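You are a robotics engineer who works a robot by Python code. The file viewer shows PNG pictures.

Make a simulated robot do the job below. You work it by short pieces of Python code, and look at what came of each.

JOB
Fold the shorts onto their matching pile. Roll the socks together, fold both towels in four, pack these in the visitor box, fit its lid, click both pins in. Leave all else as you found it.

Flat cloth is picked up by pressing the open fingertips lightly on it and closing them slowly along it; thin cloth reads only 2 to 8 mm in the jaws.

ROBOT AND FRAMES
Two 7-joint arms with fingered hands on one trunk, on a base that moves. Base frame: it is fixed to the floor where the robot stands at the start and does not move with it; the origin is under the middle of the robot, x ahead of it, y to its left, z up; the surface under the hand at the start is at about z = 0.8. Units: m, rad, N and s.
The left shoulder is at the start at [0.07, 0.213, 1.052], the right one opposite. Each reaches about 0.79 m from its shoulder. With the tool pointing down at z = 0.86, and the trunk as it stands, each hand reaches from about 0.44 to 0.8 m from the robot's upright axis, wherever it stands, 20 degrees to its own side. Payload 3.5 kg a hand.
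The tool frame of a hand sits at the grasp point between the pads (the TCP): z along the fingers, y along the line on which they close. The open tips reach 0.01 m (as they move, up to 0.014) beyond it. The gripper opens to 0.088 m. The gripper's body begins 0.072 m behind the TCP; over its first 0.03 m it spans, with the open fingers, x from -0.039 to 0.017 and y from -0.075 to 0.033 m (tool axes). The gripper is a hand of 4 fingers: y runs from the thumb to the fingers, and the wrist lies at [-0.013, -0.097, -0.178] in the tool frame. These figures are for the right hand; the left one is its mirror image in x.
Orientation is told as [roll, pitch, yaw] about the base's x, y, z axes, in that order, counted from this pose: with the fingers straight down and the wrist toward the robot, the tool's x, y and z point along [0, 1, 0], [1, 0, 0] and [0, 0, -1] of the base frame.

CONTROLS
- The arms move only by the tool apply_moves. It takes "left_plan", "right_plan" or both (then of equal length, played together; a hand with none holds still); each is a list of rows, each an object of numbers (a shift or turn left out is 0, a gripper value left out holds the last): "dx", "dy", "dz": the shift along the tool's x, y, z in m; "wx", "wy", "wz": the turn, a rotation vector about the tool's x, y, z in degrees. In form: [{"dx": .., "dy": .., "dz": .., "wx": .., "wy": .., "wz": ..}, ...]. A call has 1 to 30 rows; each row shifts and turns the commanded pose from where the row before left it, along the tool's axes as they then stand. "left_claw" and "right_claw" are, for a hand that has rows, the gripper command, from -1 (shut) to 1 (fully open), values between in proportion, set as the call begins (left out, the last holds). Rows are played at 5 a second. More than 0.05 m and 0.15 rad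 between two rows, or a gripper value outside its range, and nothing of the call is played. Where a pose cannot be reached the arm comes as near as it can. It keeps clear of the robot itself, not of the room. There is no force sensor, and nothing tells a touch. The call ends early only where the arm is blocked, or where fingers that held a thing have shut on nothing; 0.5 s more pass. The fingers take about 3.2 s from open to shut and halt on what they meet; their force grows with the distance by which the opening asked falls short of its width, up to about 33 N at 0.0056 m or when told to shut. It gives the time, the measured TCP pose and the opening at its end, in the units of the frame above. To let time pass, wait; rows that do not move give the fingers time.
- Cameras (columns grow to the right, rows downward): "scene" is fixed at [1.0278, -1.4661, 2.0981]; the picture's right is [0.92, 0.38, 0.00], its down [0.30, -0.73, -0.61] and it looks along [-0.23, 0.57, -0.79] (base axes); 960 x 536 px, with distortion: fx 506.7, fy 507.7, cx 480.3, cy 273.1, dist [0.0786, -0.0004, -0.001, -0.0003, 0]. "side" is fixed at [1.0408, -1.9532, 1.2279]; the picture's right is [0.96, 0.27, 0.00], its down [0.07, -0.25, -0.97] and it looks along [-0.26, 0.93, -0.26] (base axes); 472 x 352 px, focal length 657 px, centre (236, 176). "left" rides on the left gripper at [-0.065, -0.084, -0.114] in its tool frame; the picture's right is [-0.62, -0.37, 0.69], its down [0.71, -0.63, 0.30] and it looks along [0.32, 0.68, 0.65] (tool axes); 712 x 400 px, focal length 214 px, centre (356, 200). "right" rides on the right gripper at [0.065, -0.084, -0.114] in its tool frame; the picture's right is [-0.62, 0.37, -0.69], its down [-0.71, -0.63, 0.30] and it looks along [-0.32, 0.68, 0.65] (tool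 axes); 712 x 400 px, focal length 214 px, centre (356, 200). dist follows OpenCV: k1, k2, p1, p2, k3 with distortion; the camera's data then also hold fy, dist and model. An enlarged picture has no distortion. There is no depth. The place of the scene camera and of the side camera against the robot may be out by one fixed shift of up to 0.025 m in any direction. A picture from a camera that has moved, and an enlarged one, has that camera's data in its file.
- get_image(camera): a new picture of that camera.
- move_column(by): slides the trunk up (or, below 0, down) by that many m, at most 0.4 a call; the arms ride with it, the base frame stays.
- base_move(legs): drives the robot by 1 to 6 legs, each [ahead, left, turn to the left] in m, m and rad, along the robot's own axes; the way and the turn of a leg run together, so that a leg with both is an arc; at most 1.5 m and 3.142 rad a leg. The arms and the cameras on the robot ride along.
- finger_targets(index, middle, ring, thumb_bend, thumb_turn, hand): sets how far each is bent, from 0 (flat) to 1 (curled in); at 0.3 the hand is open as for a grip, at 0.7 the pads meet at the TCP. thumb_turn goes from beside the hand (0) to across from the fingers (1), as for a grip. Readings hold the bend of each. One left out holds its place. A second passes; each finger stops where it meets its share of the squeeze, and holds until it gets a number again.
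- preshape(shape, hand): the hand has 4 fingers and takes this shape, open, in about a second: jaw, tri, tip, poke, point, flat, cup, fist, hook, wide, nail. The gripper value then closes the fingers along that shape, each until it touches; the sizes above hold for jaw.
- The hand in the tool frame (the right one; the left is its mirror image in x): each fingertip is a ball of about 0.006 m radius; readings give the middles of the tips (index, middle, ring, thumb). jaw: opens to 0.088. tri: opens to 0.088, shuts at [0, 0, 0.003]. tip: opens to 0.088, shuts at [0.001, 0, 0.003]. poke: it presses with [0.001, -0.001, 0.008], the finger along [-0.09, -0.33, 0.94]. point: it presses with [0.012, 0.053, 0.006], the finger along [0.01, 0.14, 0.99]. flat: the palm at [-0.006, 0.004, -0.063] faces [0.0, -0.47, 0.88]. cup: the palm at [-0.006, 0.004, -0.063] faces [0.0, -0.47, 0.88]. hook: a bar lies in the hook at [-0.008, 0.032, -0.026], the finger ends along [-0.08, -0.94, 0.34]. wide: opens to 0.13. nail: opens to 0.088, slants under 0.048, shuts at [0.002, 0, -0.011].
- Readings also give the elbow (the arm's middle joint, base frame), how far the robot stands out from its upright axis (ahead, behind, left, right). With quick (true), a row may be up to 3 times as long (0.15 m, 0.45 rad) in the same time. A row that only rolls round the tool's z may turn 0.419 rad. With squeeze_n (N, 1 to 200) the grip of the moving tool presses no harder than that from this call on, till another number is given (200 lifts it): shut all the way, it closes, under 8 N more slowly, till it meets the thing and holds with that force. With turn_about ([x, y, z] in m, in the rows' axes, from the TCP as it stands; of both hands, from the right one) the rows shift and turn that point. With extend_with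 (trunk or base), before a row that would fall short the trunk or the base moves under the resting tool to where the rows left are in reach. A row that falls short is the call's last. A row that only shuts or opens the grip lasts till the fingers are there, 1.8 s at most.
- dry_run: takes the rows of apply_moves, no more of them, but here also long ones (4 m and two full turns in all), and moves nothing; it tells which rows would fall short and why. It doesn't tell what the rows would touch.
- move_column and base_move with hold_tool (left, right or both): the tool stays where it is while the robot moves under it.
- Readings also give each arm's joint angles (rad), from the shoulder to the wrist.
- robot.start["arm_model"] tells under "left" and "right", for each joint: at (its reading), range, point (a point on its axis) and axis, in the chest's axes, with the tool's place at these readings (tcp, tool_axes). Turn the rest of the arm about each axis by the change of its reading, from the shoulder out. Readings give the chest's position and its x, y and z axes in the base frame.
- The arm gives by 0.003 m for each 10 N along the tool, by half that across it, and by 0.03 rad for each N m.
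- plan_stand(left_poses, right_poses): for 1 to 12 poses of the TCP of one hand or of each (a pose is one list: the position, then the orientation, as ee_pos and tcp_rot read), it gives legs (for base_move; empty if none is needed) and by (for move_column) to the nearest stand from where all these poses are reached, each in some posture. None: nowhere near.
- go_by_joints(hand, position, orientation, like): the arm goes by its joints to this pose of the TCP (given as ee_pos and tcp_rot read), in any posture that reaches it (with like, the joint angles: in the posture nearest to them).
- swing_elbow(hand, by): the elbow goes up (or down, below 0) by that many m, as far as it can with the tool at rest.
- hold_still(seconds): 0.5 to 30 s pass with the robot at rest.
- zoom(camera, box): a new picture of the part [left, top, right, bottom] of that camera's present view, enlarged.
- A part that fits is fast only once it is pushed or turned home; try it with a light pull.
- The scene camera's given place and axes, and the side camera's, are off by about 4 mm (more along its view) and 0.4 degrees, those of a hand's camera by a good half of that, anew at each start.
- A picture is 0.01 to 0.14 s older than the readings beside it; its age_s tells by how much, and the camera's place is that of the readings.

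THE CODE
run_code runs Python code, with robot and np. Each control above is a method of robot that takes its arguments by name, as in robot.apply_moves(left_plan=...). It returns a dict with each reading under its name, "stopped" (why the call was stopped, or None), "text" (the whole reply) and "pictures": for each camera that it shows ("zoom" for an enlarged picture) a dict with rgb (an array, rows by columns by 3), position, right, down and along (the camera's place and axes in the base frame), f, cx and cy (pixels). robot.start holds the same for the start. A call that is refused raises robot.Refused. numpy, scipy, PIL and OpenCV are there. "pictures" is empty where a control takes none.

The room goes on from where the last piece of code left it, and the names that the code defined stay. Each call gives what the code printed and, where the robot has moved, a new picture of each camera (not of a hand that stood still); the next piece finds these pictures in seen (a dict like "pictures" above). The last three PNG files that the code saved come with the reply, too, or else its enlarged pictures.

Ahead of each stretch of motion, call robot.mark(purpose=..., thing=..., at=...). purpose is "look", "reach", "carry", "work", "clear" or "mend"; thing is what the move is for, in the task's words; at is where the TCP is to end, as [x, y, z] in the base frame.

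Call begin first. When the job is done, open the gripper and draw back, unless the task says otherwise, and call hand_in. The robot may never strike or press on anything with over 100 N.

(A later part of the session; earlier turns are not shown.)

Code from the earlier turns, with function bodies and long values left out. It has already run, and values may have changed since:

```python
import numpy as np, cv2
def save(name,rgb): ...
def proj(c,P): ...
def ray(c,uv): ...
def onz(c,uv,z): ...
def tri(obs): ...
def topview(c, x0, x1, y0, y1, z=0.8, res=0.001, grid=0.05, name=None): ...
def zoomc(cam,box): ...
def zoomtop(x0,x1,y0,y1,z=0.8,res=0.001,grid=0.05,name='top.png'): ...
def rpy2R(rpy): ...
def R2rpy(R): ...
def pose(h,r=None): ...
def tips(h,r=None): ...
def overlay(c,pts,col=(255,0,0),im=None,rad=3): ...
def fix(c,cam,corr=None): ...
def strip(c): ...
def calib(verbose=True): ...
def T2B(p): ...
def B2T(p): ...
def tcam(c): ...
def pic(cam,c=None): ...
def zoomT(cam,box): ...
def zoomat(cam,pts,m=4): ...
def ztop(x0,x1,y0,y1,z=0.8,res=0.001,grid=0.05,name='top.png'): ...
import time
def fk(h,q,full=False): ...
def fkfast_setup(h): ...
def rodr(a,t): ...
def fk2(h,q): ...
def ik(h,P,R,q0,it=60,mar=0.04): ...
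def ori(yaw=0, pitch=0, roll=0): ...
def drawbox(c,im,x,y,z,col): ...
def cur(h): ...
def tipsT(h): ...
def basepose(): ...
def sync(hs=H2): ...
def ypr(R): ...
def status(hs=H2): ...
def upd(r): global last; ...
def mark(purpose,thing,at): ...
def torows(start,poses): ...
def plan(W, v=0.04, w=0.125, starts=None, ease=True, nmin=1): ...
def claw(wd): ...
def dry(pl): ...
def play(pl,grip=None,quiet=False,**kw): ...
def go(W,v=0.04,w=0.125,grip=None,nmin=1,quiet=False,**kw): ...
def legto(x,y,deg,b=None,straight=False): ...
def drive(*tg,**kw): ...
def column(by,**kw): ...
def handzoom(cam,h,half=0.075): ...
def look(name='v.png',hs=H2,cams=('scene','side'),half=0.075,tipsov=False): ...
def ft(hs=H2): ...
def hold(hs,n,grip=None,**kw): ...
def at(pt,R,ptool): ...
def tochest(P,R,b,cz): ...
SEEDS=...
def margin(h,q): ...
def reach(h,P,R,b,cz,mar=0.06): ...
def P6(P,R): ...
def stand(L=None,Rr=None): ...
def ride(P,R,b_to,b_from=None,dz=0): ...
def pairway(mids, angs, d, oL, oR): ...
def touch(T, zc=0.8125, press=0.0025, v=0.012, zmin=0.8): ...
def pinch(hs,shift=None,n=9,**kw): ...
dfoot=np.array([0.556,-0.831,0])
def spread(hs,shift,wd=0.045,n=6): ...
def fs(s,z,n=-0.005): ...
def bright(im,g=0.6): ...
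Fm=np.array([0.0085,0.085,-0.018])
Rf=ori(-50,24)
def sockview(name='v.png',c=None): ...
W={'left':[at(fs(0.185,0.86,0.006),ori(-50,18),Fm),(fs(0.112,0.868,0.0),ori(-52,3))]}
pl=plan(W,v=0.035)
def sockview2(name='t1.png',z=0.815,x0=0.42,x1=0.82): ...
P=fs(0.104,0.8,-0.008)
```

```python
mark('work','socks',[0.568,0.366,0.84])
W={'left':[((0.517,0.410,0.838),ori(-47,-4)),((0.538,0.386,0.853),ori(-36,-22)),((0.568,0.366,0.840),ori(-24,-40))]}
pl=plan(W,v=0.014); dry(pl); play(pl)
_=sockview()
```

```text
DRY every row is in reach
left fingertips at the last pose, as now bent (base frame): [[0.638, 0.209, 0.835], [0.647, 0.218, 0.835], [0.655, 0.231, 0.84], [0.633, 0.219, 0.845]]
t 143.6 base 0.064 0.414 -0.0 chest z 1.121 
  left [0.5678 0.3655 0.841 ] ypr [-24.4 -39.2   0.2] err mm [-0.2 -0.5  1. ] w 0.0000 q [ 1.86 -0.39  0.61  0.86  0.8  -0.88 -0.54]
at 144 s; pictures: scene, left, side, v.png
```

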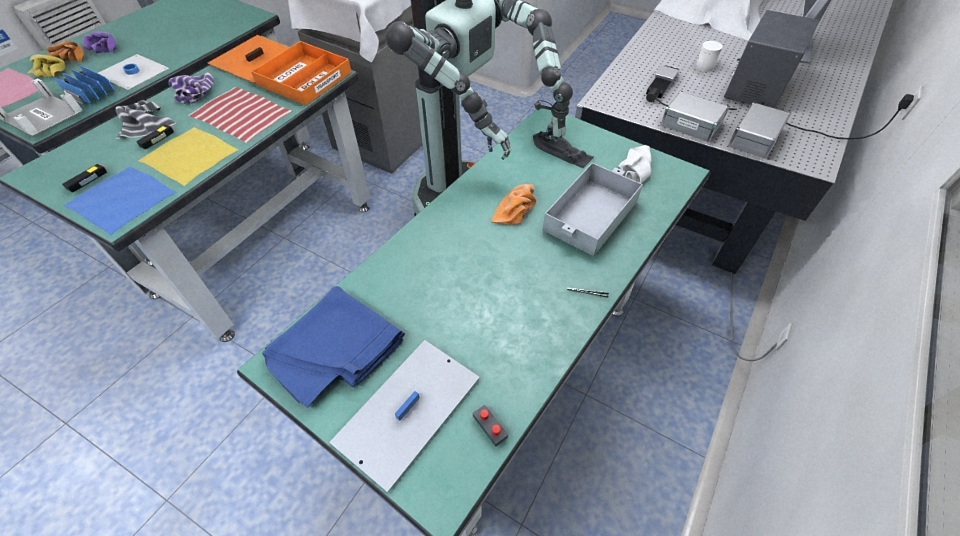

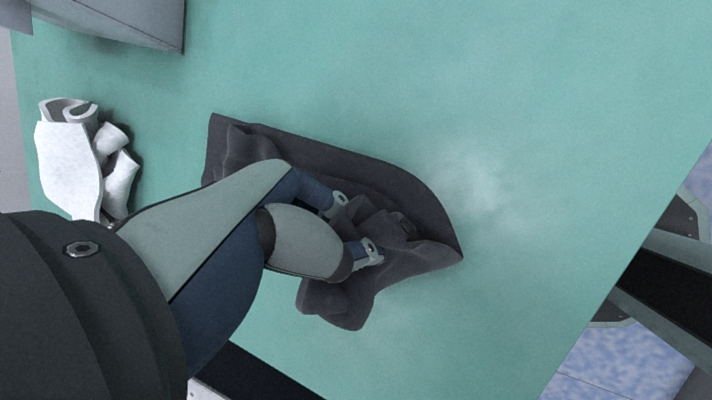

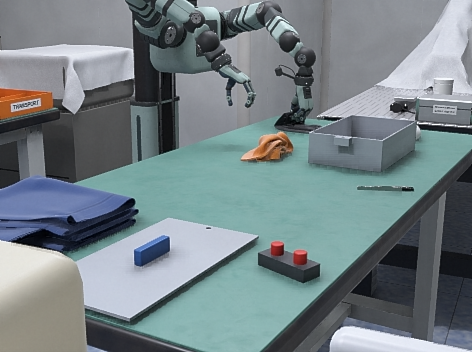

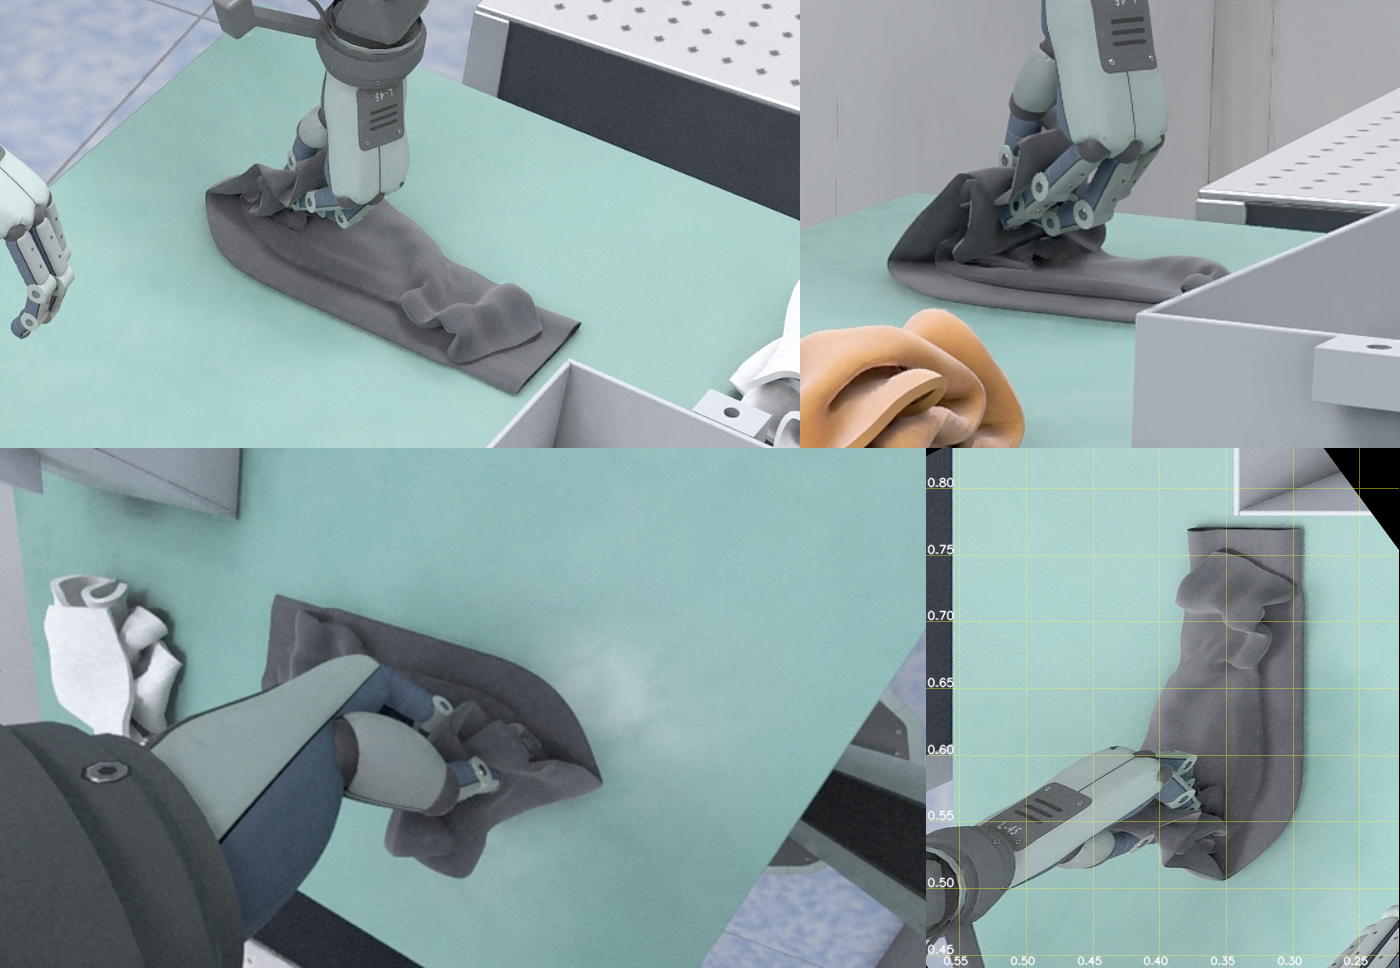

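```python
drive((0.19,0.15,0),hold_tool='left')
column(0.07,hold_tool='left'); status(['left'])
W={'left':[((0.580,0.362,0.840),ori(-18,-52)),((0.592,0.360,0.838),ori(-14,-60))]}
pl=plan(W,v=0.01); dry(pl); play(pl)
_=sockview()
```

```text
t 150.4 base 0.191 0.151 0.2 chest z 1.119 
  left [0.5662 0.3692 0.8414] ypr [-24.1 -39.6   0.3] err mm [0. 0. 0.] w 0.0000 q [ 2.21  0.5   0.57  2.04  0.8  -0.27 -0.66]
  right [ 0.6467 -0.1827  0.9191] ypr [10.1 -0.2  0.3] err mm [0. 0. 0.] w 0.0447 q [ 2.86  0.92 -0.06  2.17  0.38  0.09 -0.91]
t 152.1 base 0.191 0.151 0.2 chest z 1.190 
  left [0.5661 0.3693 0.8404] ypr [-24.1 -39.7   0.4] err mm [0. 0. 0.] w 0.0000 q [ 2.    0.47  0.54  1.95  0.72 -0.13 -0.69]
DRY every row is in reach
left fingertips at the last pose, as now bent (base frame): [[0.659, 0.198, 0.834], [0.668, 0.21, 0.834], [0.673, 0.222, 0.839], [0.657, 0.207, 0.847]]
t 153.7 base 0.191 0.151 0.2 chest z 1.190 
  left [0.5921 0.3599 0.8385] ypr [-13.8 -59.9   0.2] err mm [ 0.1 -0.1  0.5] w 0.0000 q [ 1.83  0.21  0.52  1.43  0.86 -0.69 -0.68]
at 154 s; pictures: scene, right, left, side, v.png
```

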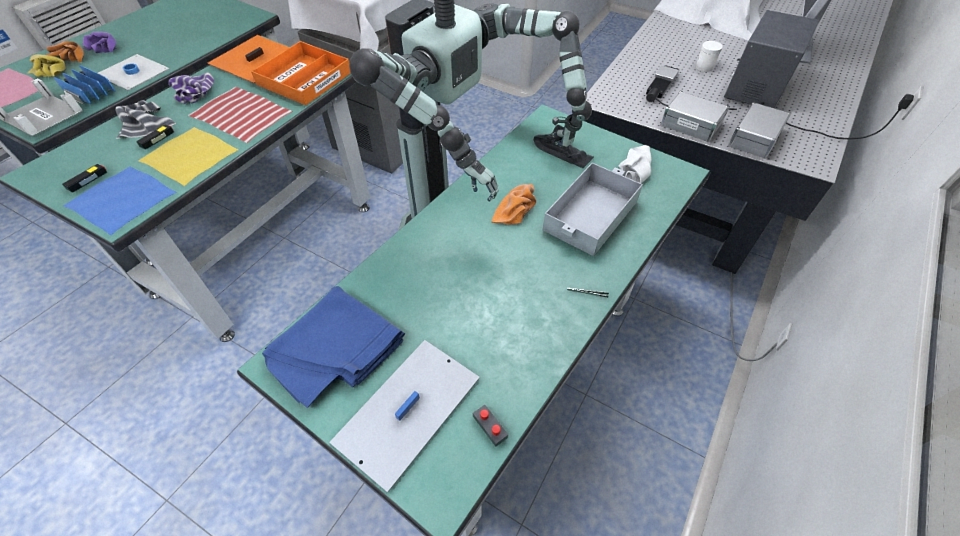

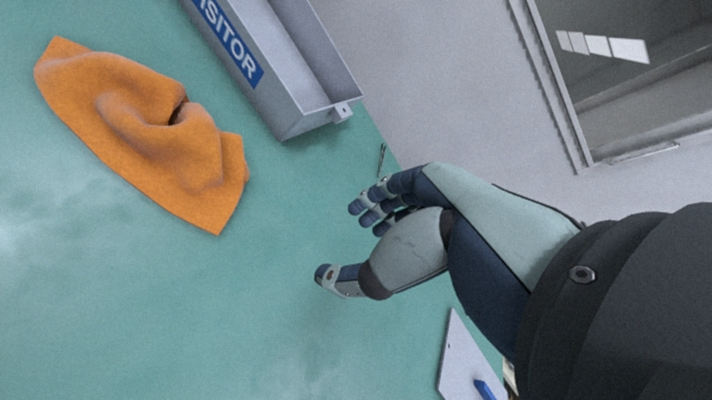

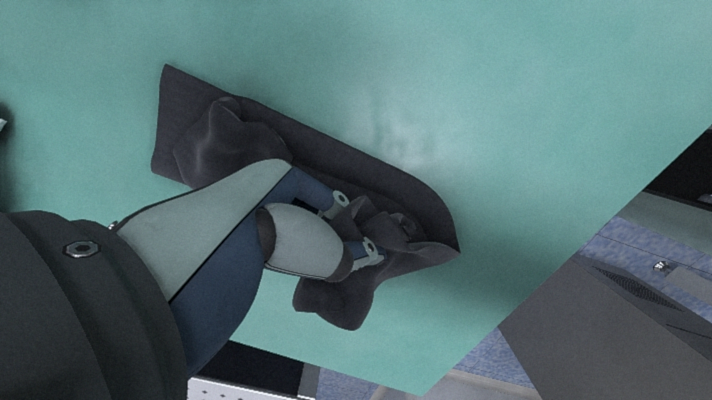

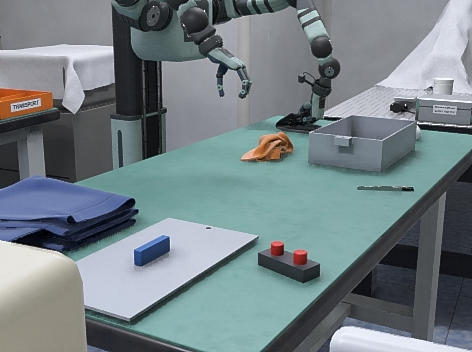

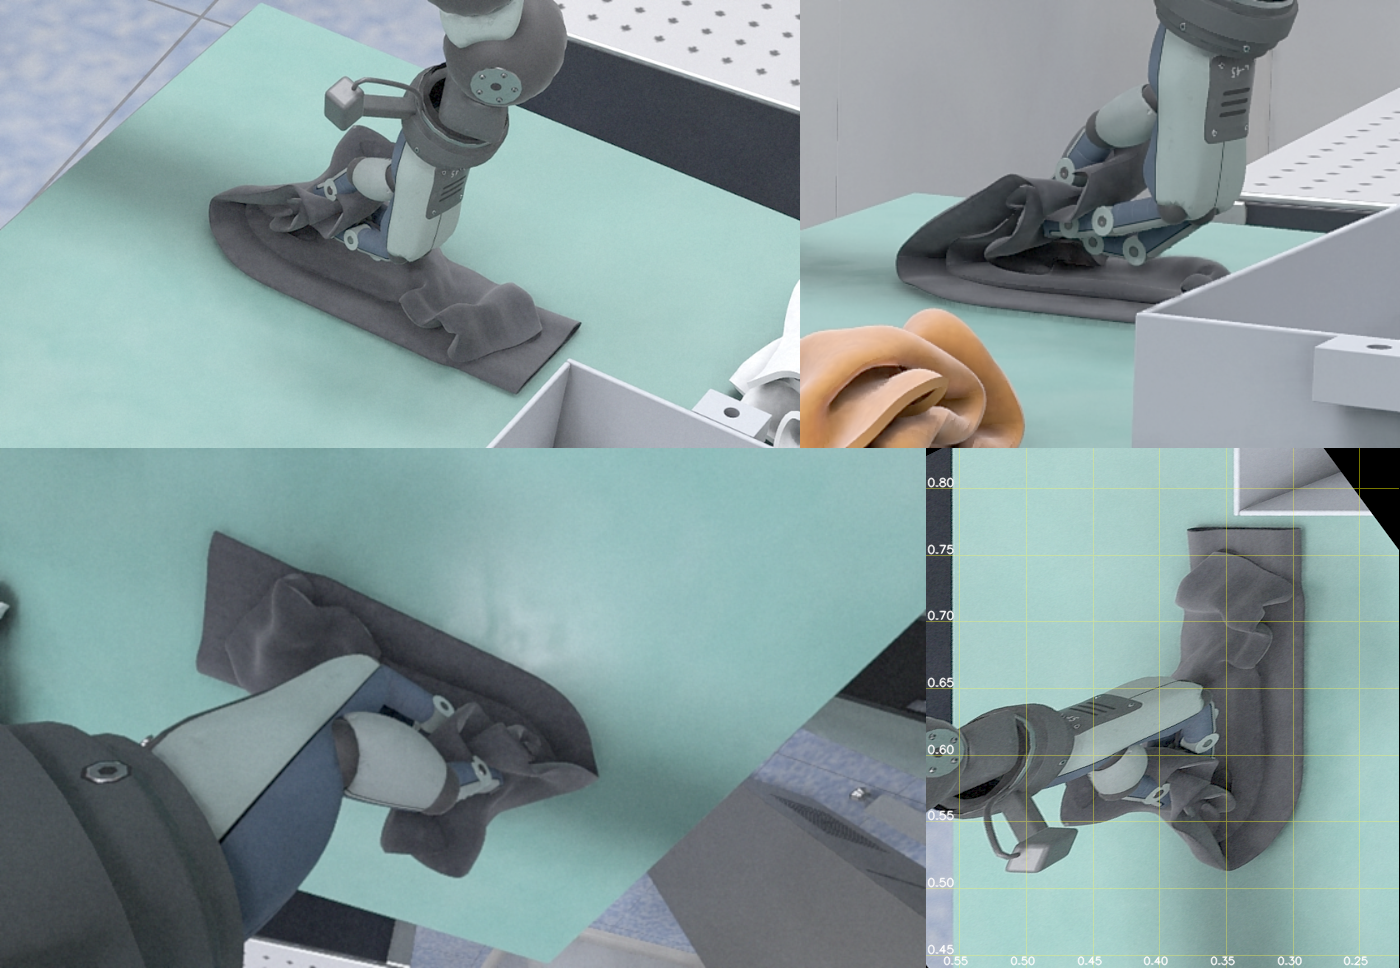

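```python
go({'left':[((0.596,0.352,0.837),ori(-12,-60))]},v=0.005,quiet=True)
W={'left':[((0.602,0.351,0.842),ori(-12,-57)),((0.622,0.348,0.850),ori(-12,-46)),((0.625,0.348,0.885),ori(-12,-25)),((0.585,0.36,0.90),ori(-15,0))]}
pl=plan(W,v=[0.002,0.007,0.018,0.03]); dry(pl); play(pl,grip={'left':0.042})
sockview2(); _=sockview()
```

```text
DRY every row is in reach
left fingertips at the last pose, as now bent (base frame): [[0.657, 0.197, 0.897], [0.665, 0.21, 0.898], [0.667, 0.224, 0.9], [0.648, 0.21, 0.898]]
t 158.1 base 0.191 0.151 0.2 chest z 1.190 
  left [0.5853 0.3607 0.9012] ypr [-14.7  -0.   -0.3] err mm [0.3 0.7 1.2] w 0.0419 q [ 2.21  0.95  0.48  2.43  0.49  0.65 -0.78]
at 158 s; pictures: scene, left, side, t1.png, v.png
```

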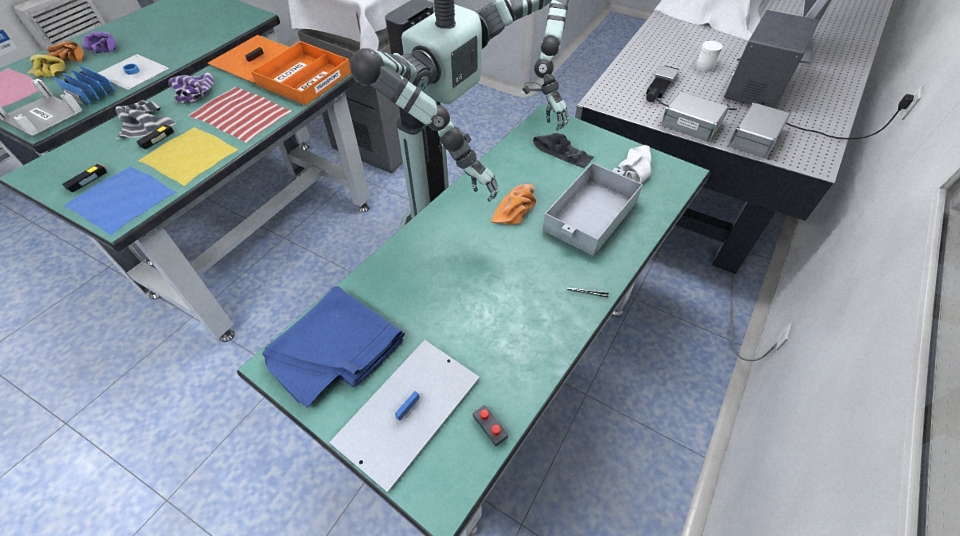

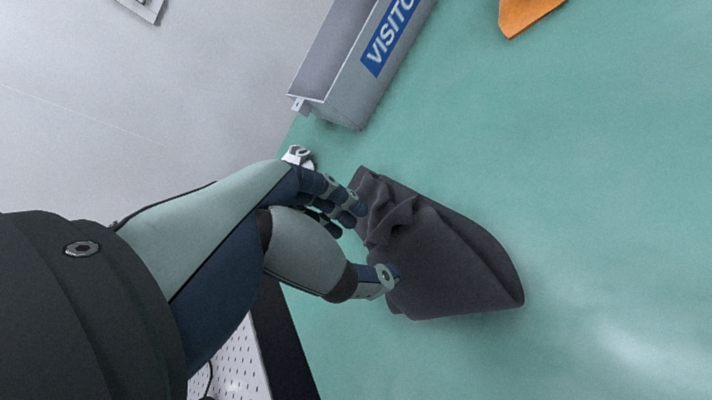

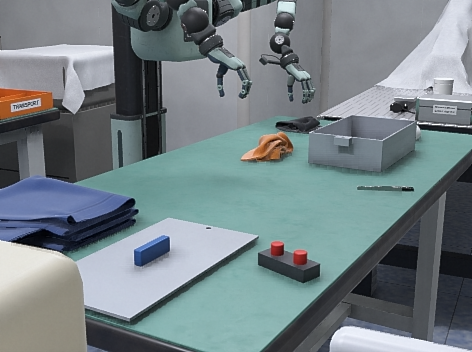

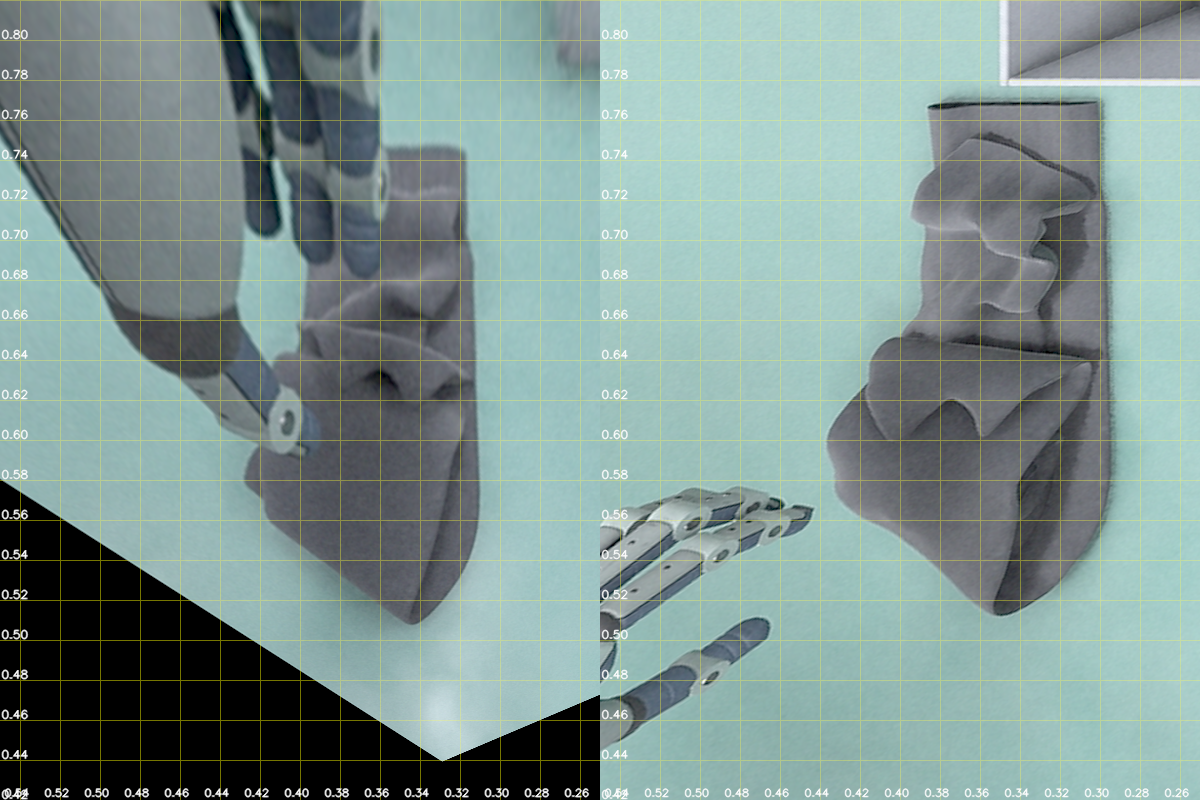

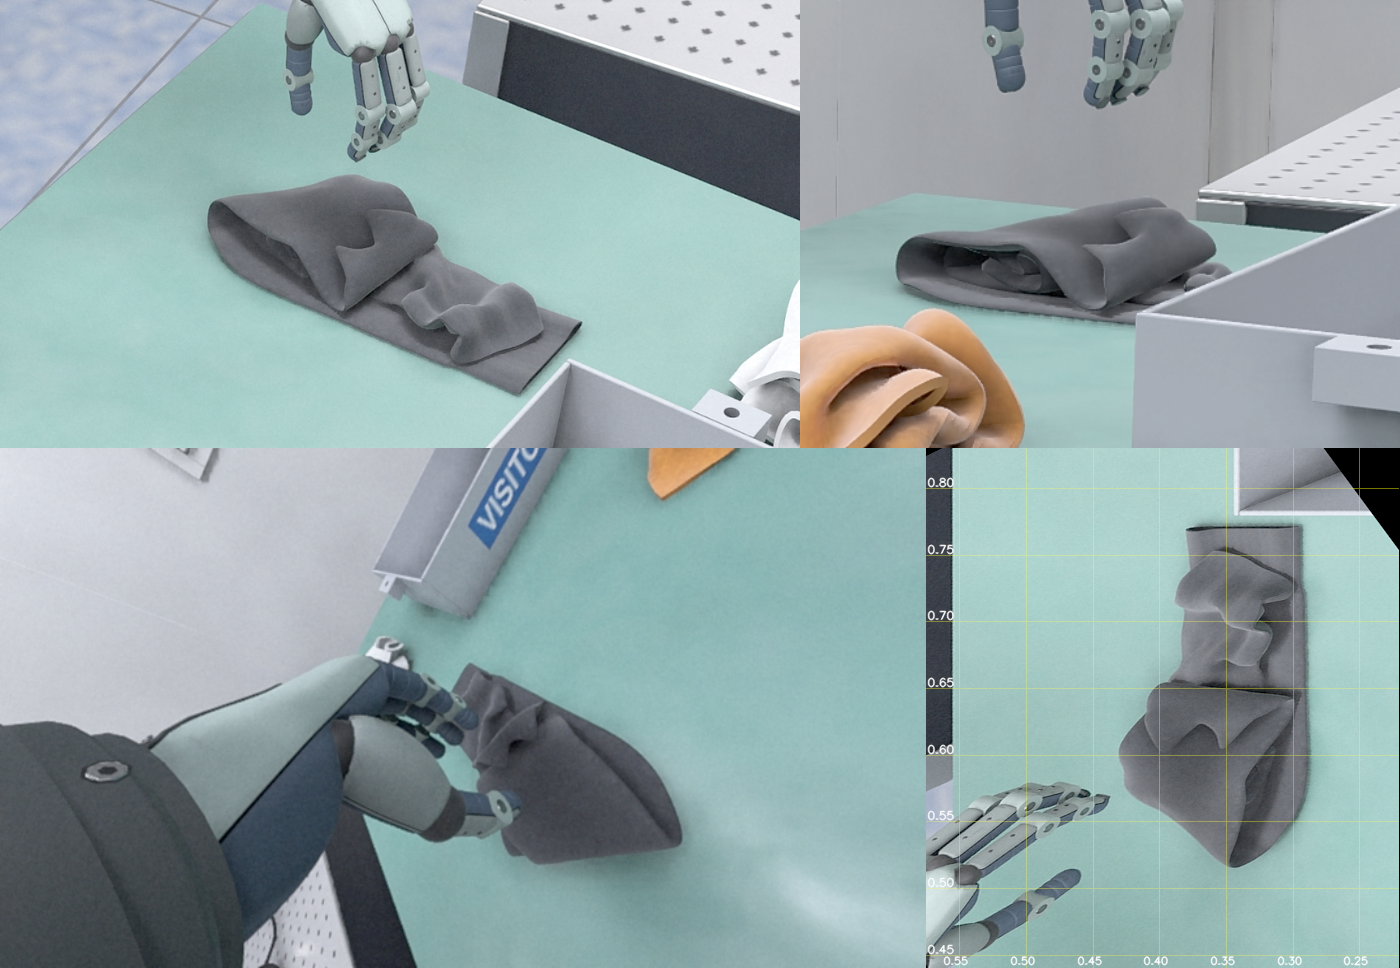

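```python
def sweep_ok(h,x,y,yaw,cz,pitches=(40,20,0,-25,-50,-72)):
    q=None
    for i,p in enumerate(pitches):
        d=0.06*i/(len(pitches)-1)
        P=np.array([x+d*np.cos(np.radians(yaw)),y+d*np.sin(np.radians(yaw)),0.83-cz]); R=ori(yaw,p)
        if q is None:
            for s in SEEDS[h][1:2]+[np.array([1.5,0.7,0.6,2.0,-0.5,0.9,-1.7])]:
                q,e=ik(h,P,R,s,40,0.08)
                if e<1e-3: break
        else: q,e=ik(h,P,R,q,30,0.08)
        if e>1e-3: return False
    return True
t0=time.time()
for cz in(1.1,1.2):
  for yaw in(0,-45,-90):
    print('cz',cz,'yaw',yaw,' y=0.55..-0.05')
    for x in np.arange(0.6,0.24,-0.05):
        print('  %.2f '%x+''.join('#' if sweep_ok('left',x,y,yaw,cz) else '.' for y in np.arange(0.55,-0.06,-0.05)))
print(time.time()-t0)
```

```text
cz 1.1 yaw 0  y=0.55..-0.05
  0.60 .............
  0.55 .............
  0.50 .............
  0.45 .............
  0.40 ...##........
  0.35 .###.........
  0.30 ####.........
  0.25 .............
cz 1.1 yaw -45  y=0.55..-0.05
  0.60 .............
  0.55 .............
  0.50 .............
  0.45 ..#######....
  0.40 .######......
  0.35 #######......
  0.30 ..####.......
  0.25 ..###........
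cz 1.1 yaw -90  y=0.55..-0.05
  0.60 .............
  0.55 .............
  0.50 ....###......
  0.45 ...#####.....
  0.40 ...#####.....
  0.35 ..######.....
  0.30 ..#.##.#.....
  0.25 .............
cz 1.2 yaw 0  y=0.55..-0.05
  0.60 .............
  0.55 .............
  0.50 .............
  0.45 .............
  0.40 .....###.....
  0.35 ..#####......
  0.30 .#####.......
  0.25 ###.#........
cz 1.2 yaw -45  y=0.55..-0.05
  0.60 .............
  0.55 .............
  0.50 .............
  0.45 ..#####......
  0.40 .######......
  0.35 .#######.....
  0.30 #########....
  0.25 #######......
cz 1.2 yaw -90  y=0.55..-0.05
  0.60 .............
  0.55 .............
  0.50 ......#......
  0.45 .....##......
  0.40 ...#####.....
  0.35 ...#####.....
  0.30 ..######.....
  0.25 ..######.....
7.326850175857544
at 158 s; pictures: none, as the robot has not moved
```

```python
mark('mend','socks',[0.732,0.34,0.812])
go({'left':[((0.70,0.342,0.875),ori(-3,0)),((0.732,0.340,0.835),ori(0,0))]},v=[0.035,0.018],grip={'left':0.058},quiet=True)
cl=pic('left'); save('t1.png',bright(topview(cl,0.62,0.82,0.25,0.45,z=0.803,res=0.0004,grid=0.02)))
touch({'left':(0.732,0.340)},zc=0.812)
_=sockview()
```

```text
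t 162.1 base 0.191 0.151 0.2 chest z 1.190 
  left [0.7327 0.3397 0.8109] ypr [ 0.1 -0.3 -0.2] err mm [ 0.7 -0.3  3.5] w 0.0589 q [ 1.79  0.49  0.63  1.73  0.44  0.52 -0.45]
  tips left [[-5.4, 34.7, 4.2], [8.3, 35.5, 3.0], [22.5, 36.0, -0.4], [0.2, -36.2, 2.3]] z [0.8065 0.8077 0.811  0.8088]
at 162 s; pictures: scene, left, side, t1.png, v.png
```

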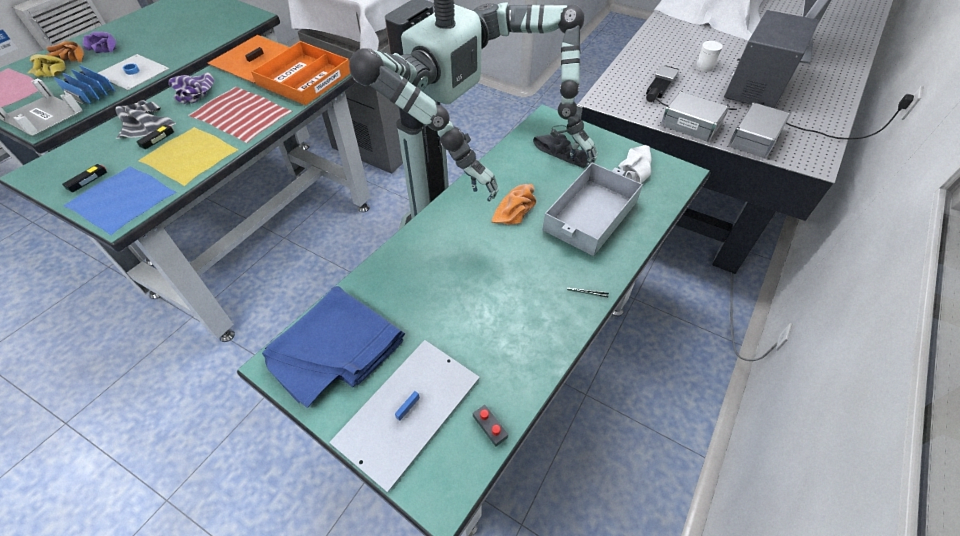

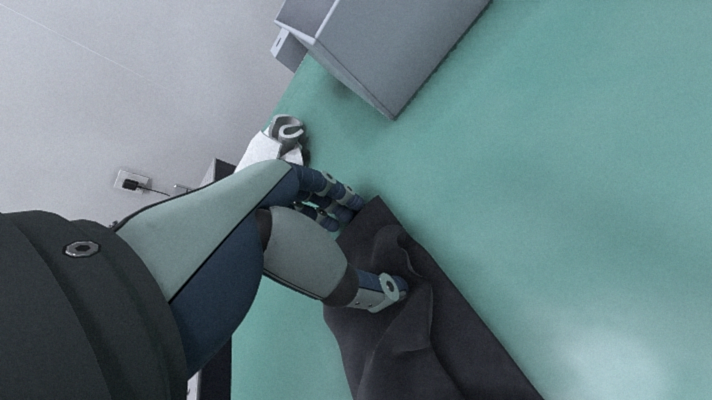

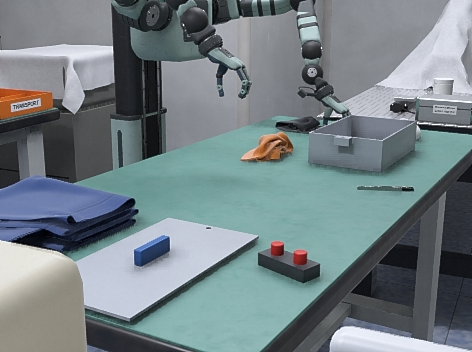

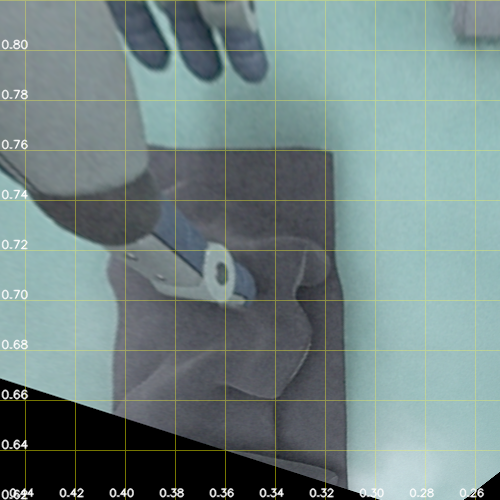

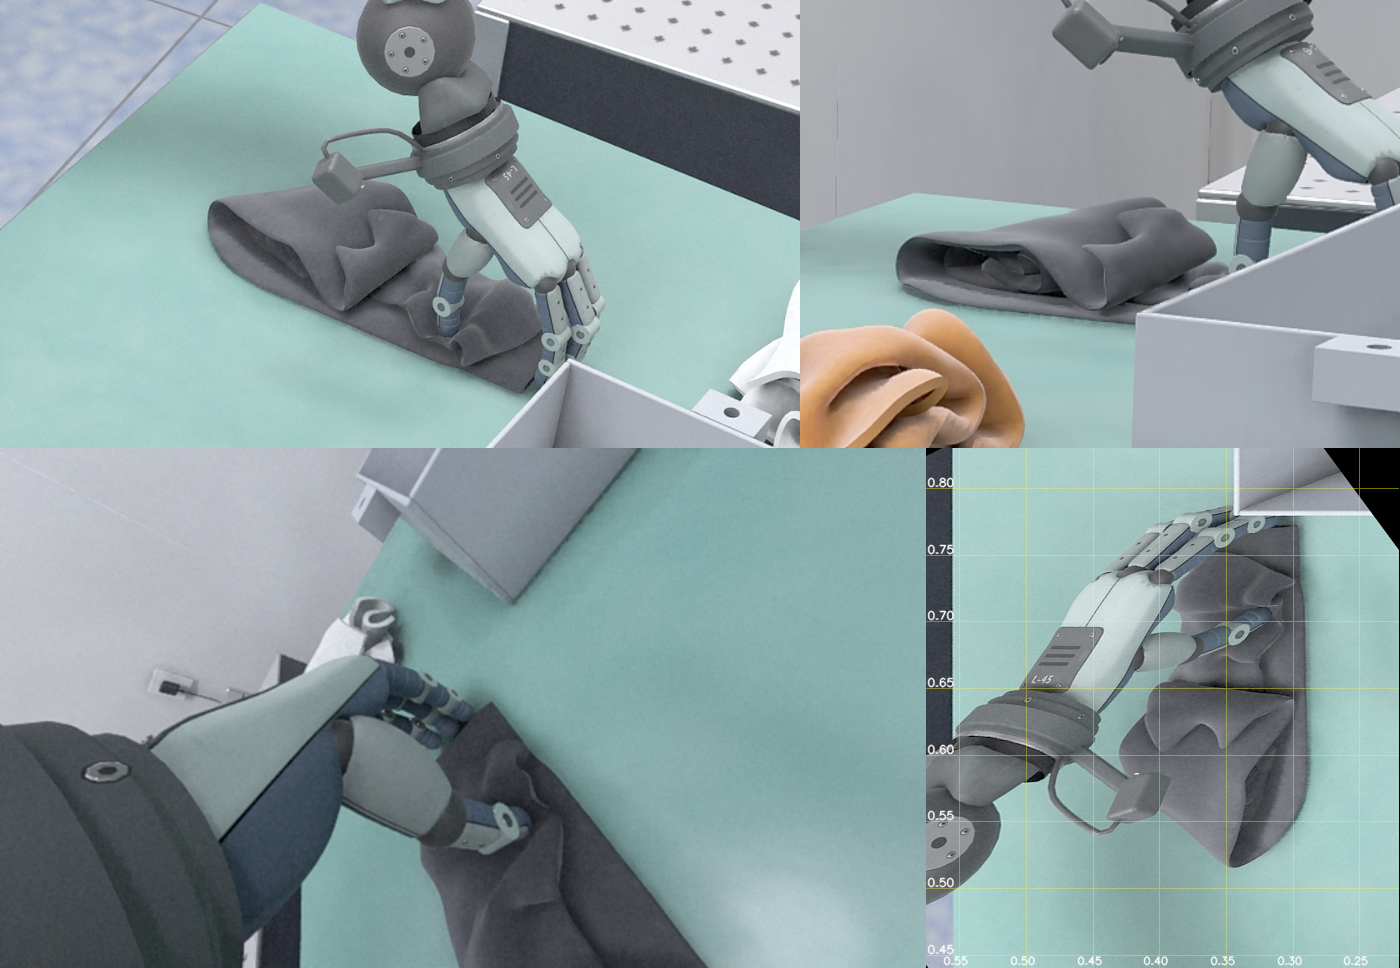

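```python
go({'left':[((0.731,0.345,0.822),ori(0,1)),((0.730,0.354,0.822),ori(0,1)),((0.730,0.354,0.808),ori(0,1))]},v=0.008,quiet=True)
pinch(['left'],{'left':(-0.01,0,0)},n=10)
W={'left':[((0.712,0.352,0.86),ori(-3,3)),((0.66,0.32,0.99),ori(-30,12)),((0.60,0.26,1.10),ori(-60,22))]}
pl=plan(W,v=[0.02,0.03,0.03]); dry(pl); play(pl)
column(0.085); status(['left'])
c=zoomc('side',[190,0,390,150]); save('z1.png',cv2.resize(bright(c['rgb']),None,fx=2,fy=2))
c=zoomc('scene',[460,30,660,200]); save('z2.png',bright(c['rgb']))
```

```text
t 166.4 base 0.191 0.151 0.2 chest z 1.189 
  left [0.7215 0.3532 0.8125] ypr [0.2 0.9 0. ] err mm [ 1.5 -0.8  4.5] w 0.0000 q [ 1.8   0.55  0.6   1.79  0.41  0.57 -0.49]
  tips left [[-5.1, 3.9, 3.9], [8.5, 0.8, 3.5], [24.4, -2.1, 0.0], [0.8, -15.1, 2.7]] z [0.8087 0.809  0.8125 0.8096]
DRY every row is in reach
left fingertips at the last pose, as now bent (base frame): [[0.643, 0.098, 1.098], [0.656, 0.103, 1.098], [0.669, 0.112, 1.1], [0.644, 0.117, 1.092]]
t 170.6 base 0.191 0.151 0.2 chest z 1.189 
  left [0.6007 0.2604 1.1004] ypr [-60.1  22.   -0.2] err mm [0.7 0.4 0.4] w 0.0000 q [ 2.65  1.11  0.61  2.37  0.27 -0.14 -1.27]
t 172.3 base 0.191 0.151 0.2 chest z 1.274 
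  left [0.601  0.2602 1.1848] ypr [-60.1  22.   -0.2] err mm [0. 0. 0.] w 0.0000 q [ 2.64  1.11  0.62  2.37  0.27 -0.14 -1.27]
at 173 s; pictures: scene, right, left, side, z1.png, z2.png
```

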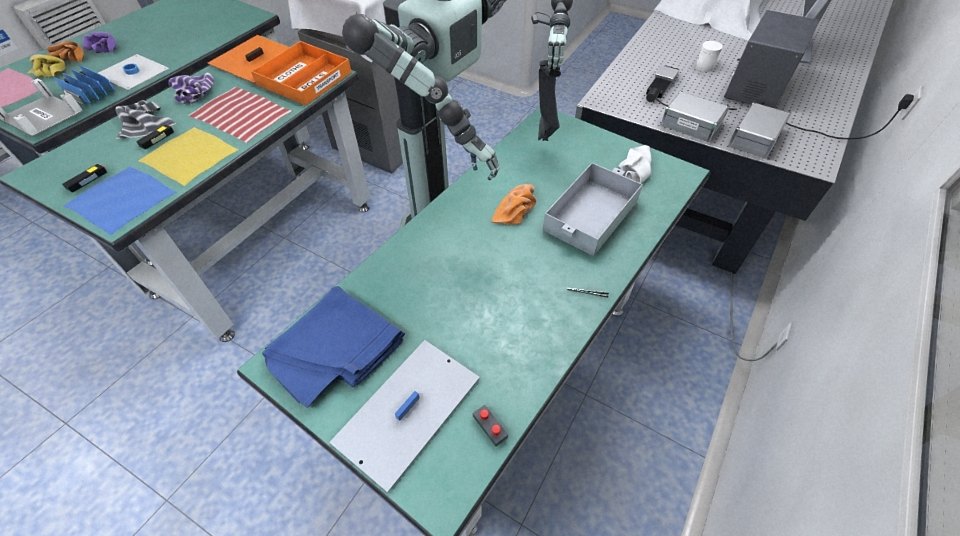

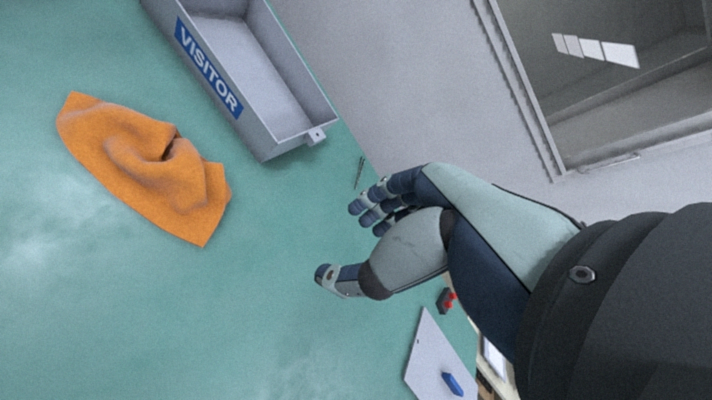

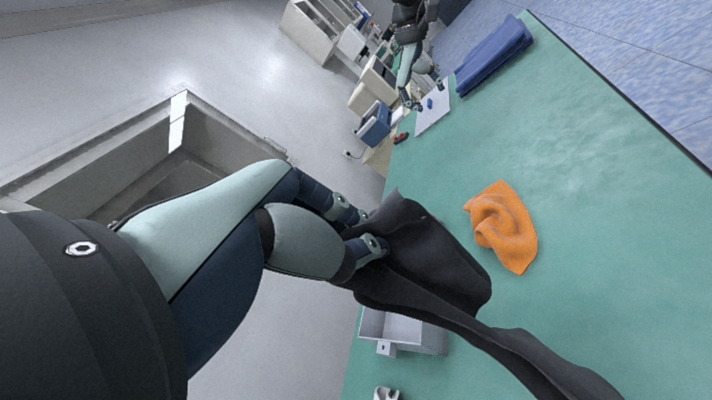

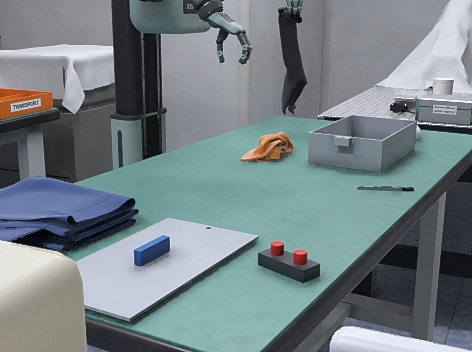

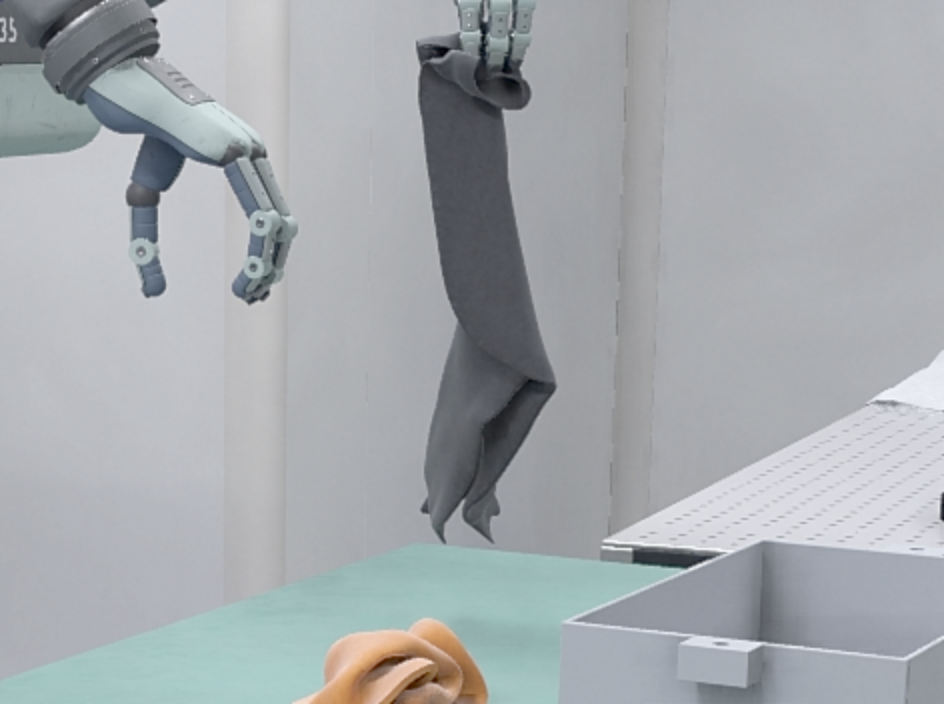

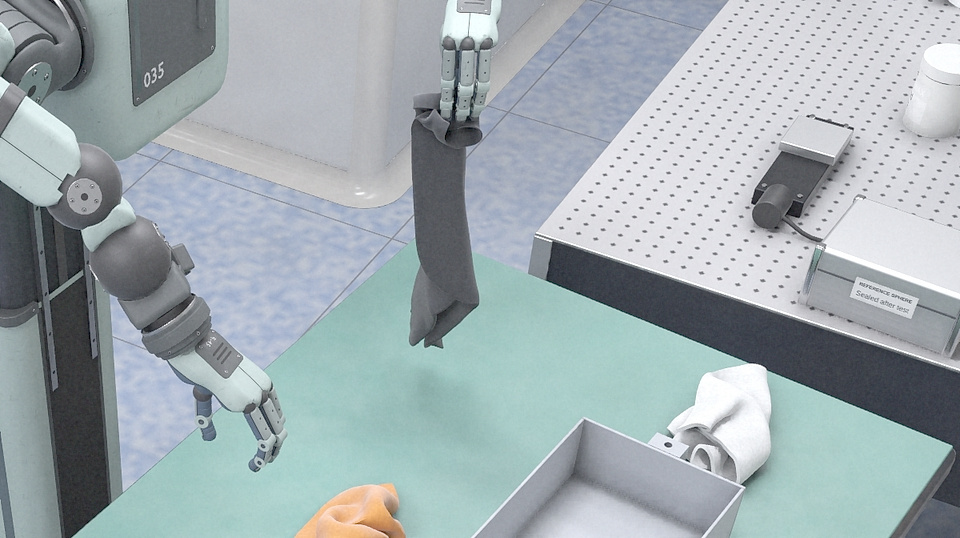

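```python
mark('carry','socks',[0.505,0.37,0.85])
drive((0.11,-0.04,0))
column(-0.05)
W={'left':[((0.51,0.05,1.135),ori(-80,24)),((0.505,0.10,1.09),ori(-90,22)),((0.505,0.24,0.975),ori(-90,14)),((0.505,0.365,0.865),ori(-90,0))]}
pl=plan(W,v=0.022); dry(pl); play(pl)
def sockview3(name='v.png',z=0.815):
    zc=zoomat('scene',[[x,y,zz] for x in(0.42,0.62) for y in(-0.02,0.44) for zz in(0.8,0.88)],m=0)
    zs=zoomT('side',[190,95,300,170]); cl=pic('left')
    a=cv2.resize(bright(zc['rgb']),(800,448)); b=cv2.resize(bright(zs['rgb']),(600,448)); 
    d=np.zeros((520,1400,3),np.uint8); d[:,:780]=cv2.resize(bright(cl['rgb'],0.7)[:,112:],(780,520))
    t=bright(topview(zc,0.40,0.608,-0.04,0.456,z=z,res=0.0008,grid=0.05)); d[:260,780:780+620]=t[:260,:620]
    t=bright(topview(cl,0.40,0.608,-0.04,0.456,z=z,res=0.0008,grid=0.05)); d[260:,780:780+620]=t[:260,:620]
    save(name,np.vstack([np.hstack([a,b]),d])); return zc,zs,cl
_=sockview3(z=0.805)
```

```text
t 175.2 base 0.113 -0.040 0.4 chest z 1.274 
  left [0.5202 0.0707 1.1859] ypr [-60.2  22.   -0.2] err mm [0. 0. 0.] w 0.0000 q [ 2.65  1.11  0.62  2.37  0.28 -0.14 -1.27]
  right [ 0.5656 -0.3719  1.0741] ypr [10.  -0.1  0.4] err mm [0. 0. 0.] w 0.0447 q [ 2.86  0.92 -0.06  2.17  0.38  0.08 -0.91]
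DRY every row is in reach
left fingertips at the last pose, as now bent (base frame): [[0.574, 0.225, 0.861], [0.589, 0.226, 0.861], [0.604, 0.225, 0.865], [0.579, 0.238, 0.863]]
t 181.7 base 0.113 -0.040 0.6 chest z 1.223 
  left [0.5049 0.3653 0.8643] ypr [-89.9  -0.1   0.3] err mm [-0.1  0.3 -0.7] w 0.0000 q [ 2.07  1.02  0.11  1.48  0.13 -0.88 -2.44]
at 182 s; pictures: scene, right, left, side, v.png
```

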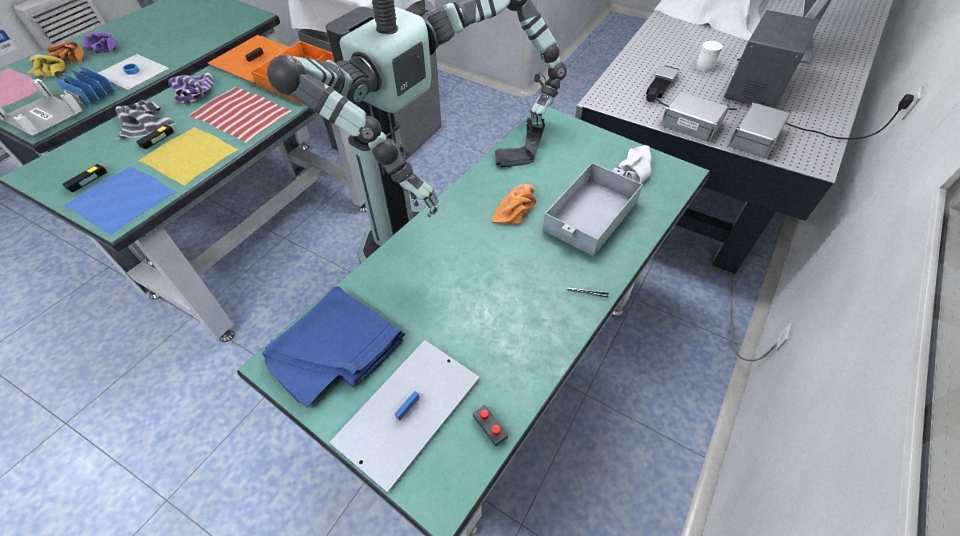

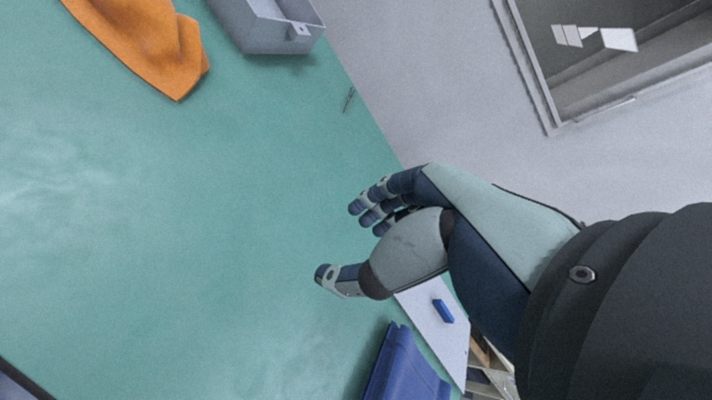

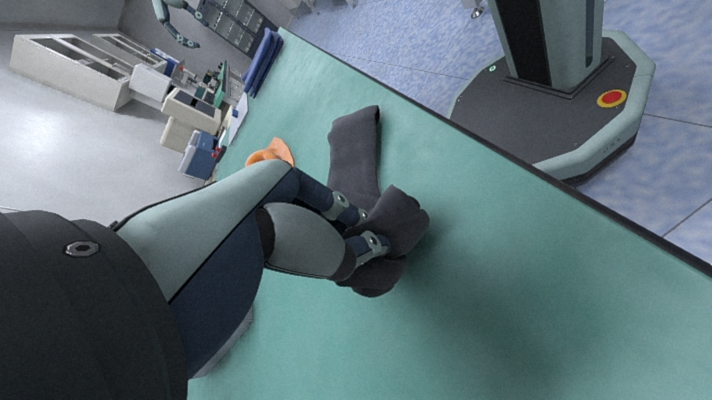

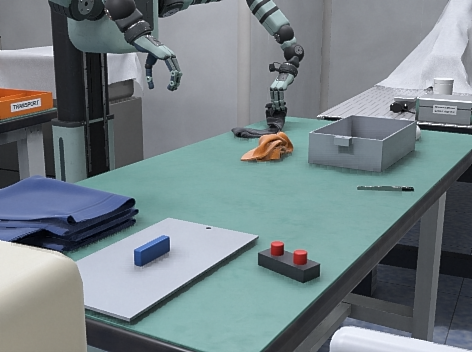

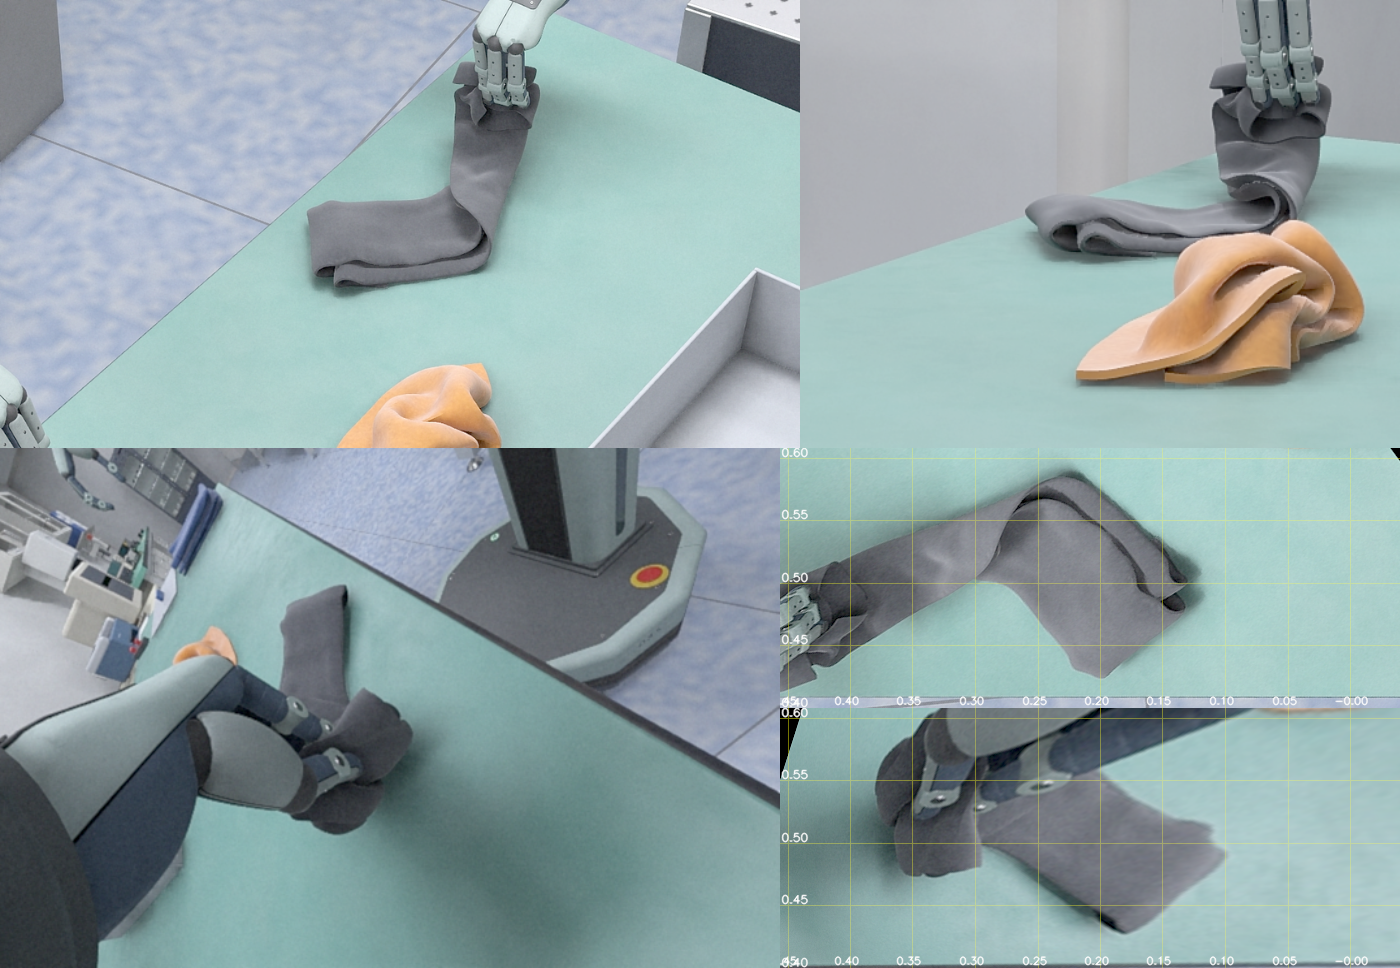

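```python
c=zoomT('scene',[485,135,545,175]); save('z1.png',bright(c['rgb']))
c=zoomT('side',[226,112,290,150]); save('z2.png',cv2.resize(bright(c['rgb']),None,fx=2,fy=2,interpolation=cv2.INTER_CUBIC))
c=zoomT('left',[290,80,450,210]); save('z3.png',bright(c['rgb']))
```

```text
at 182 s; pictures: z1.png, z2.png, z3.png
```

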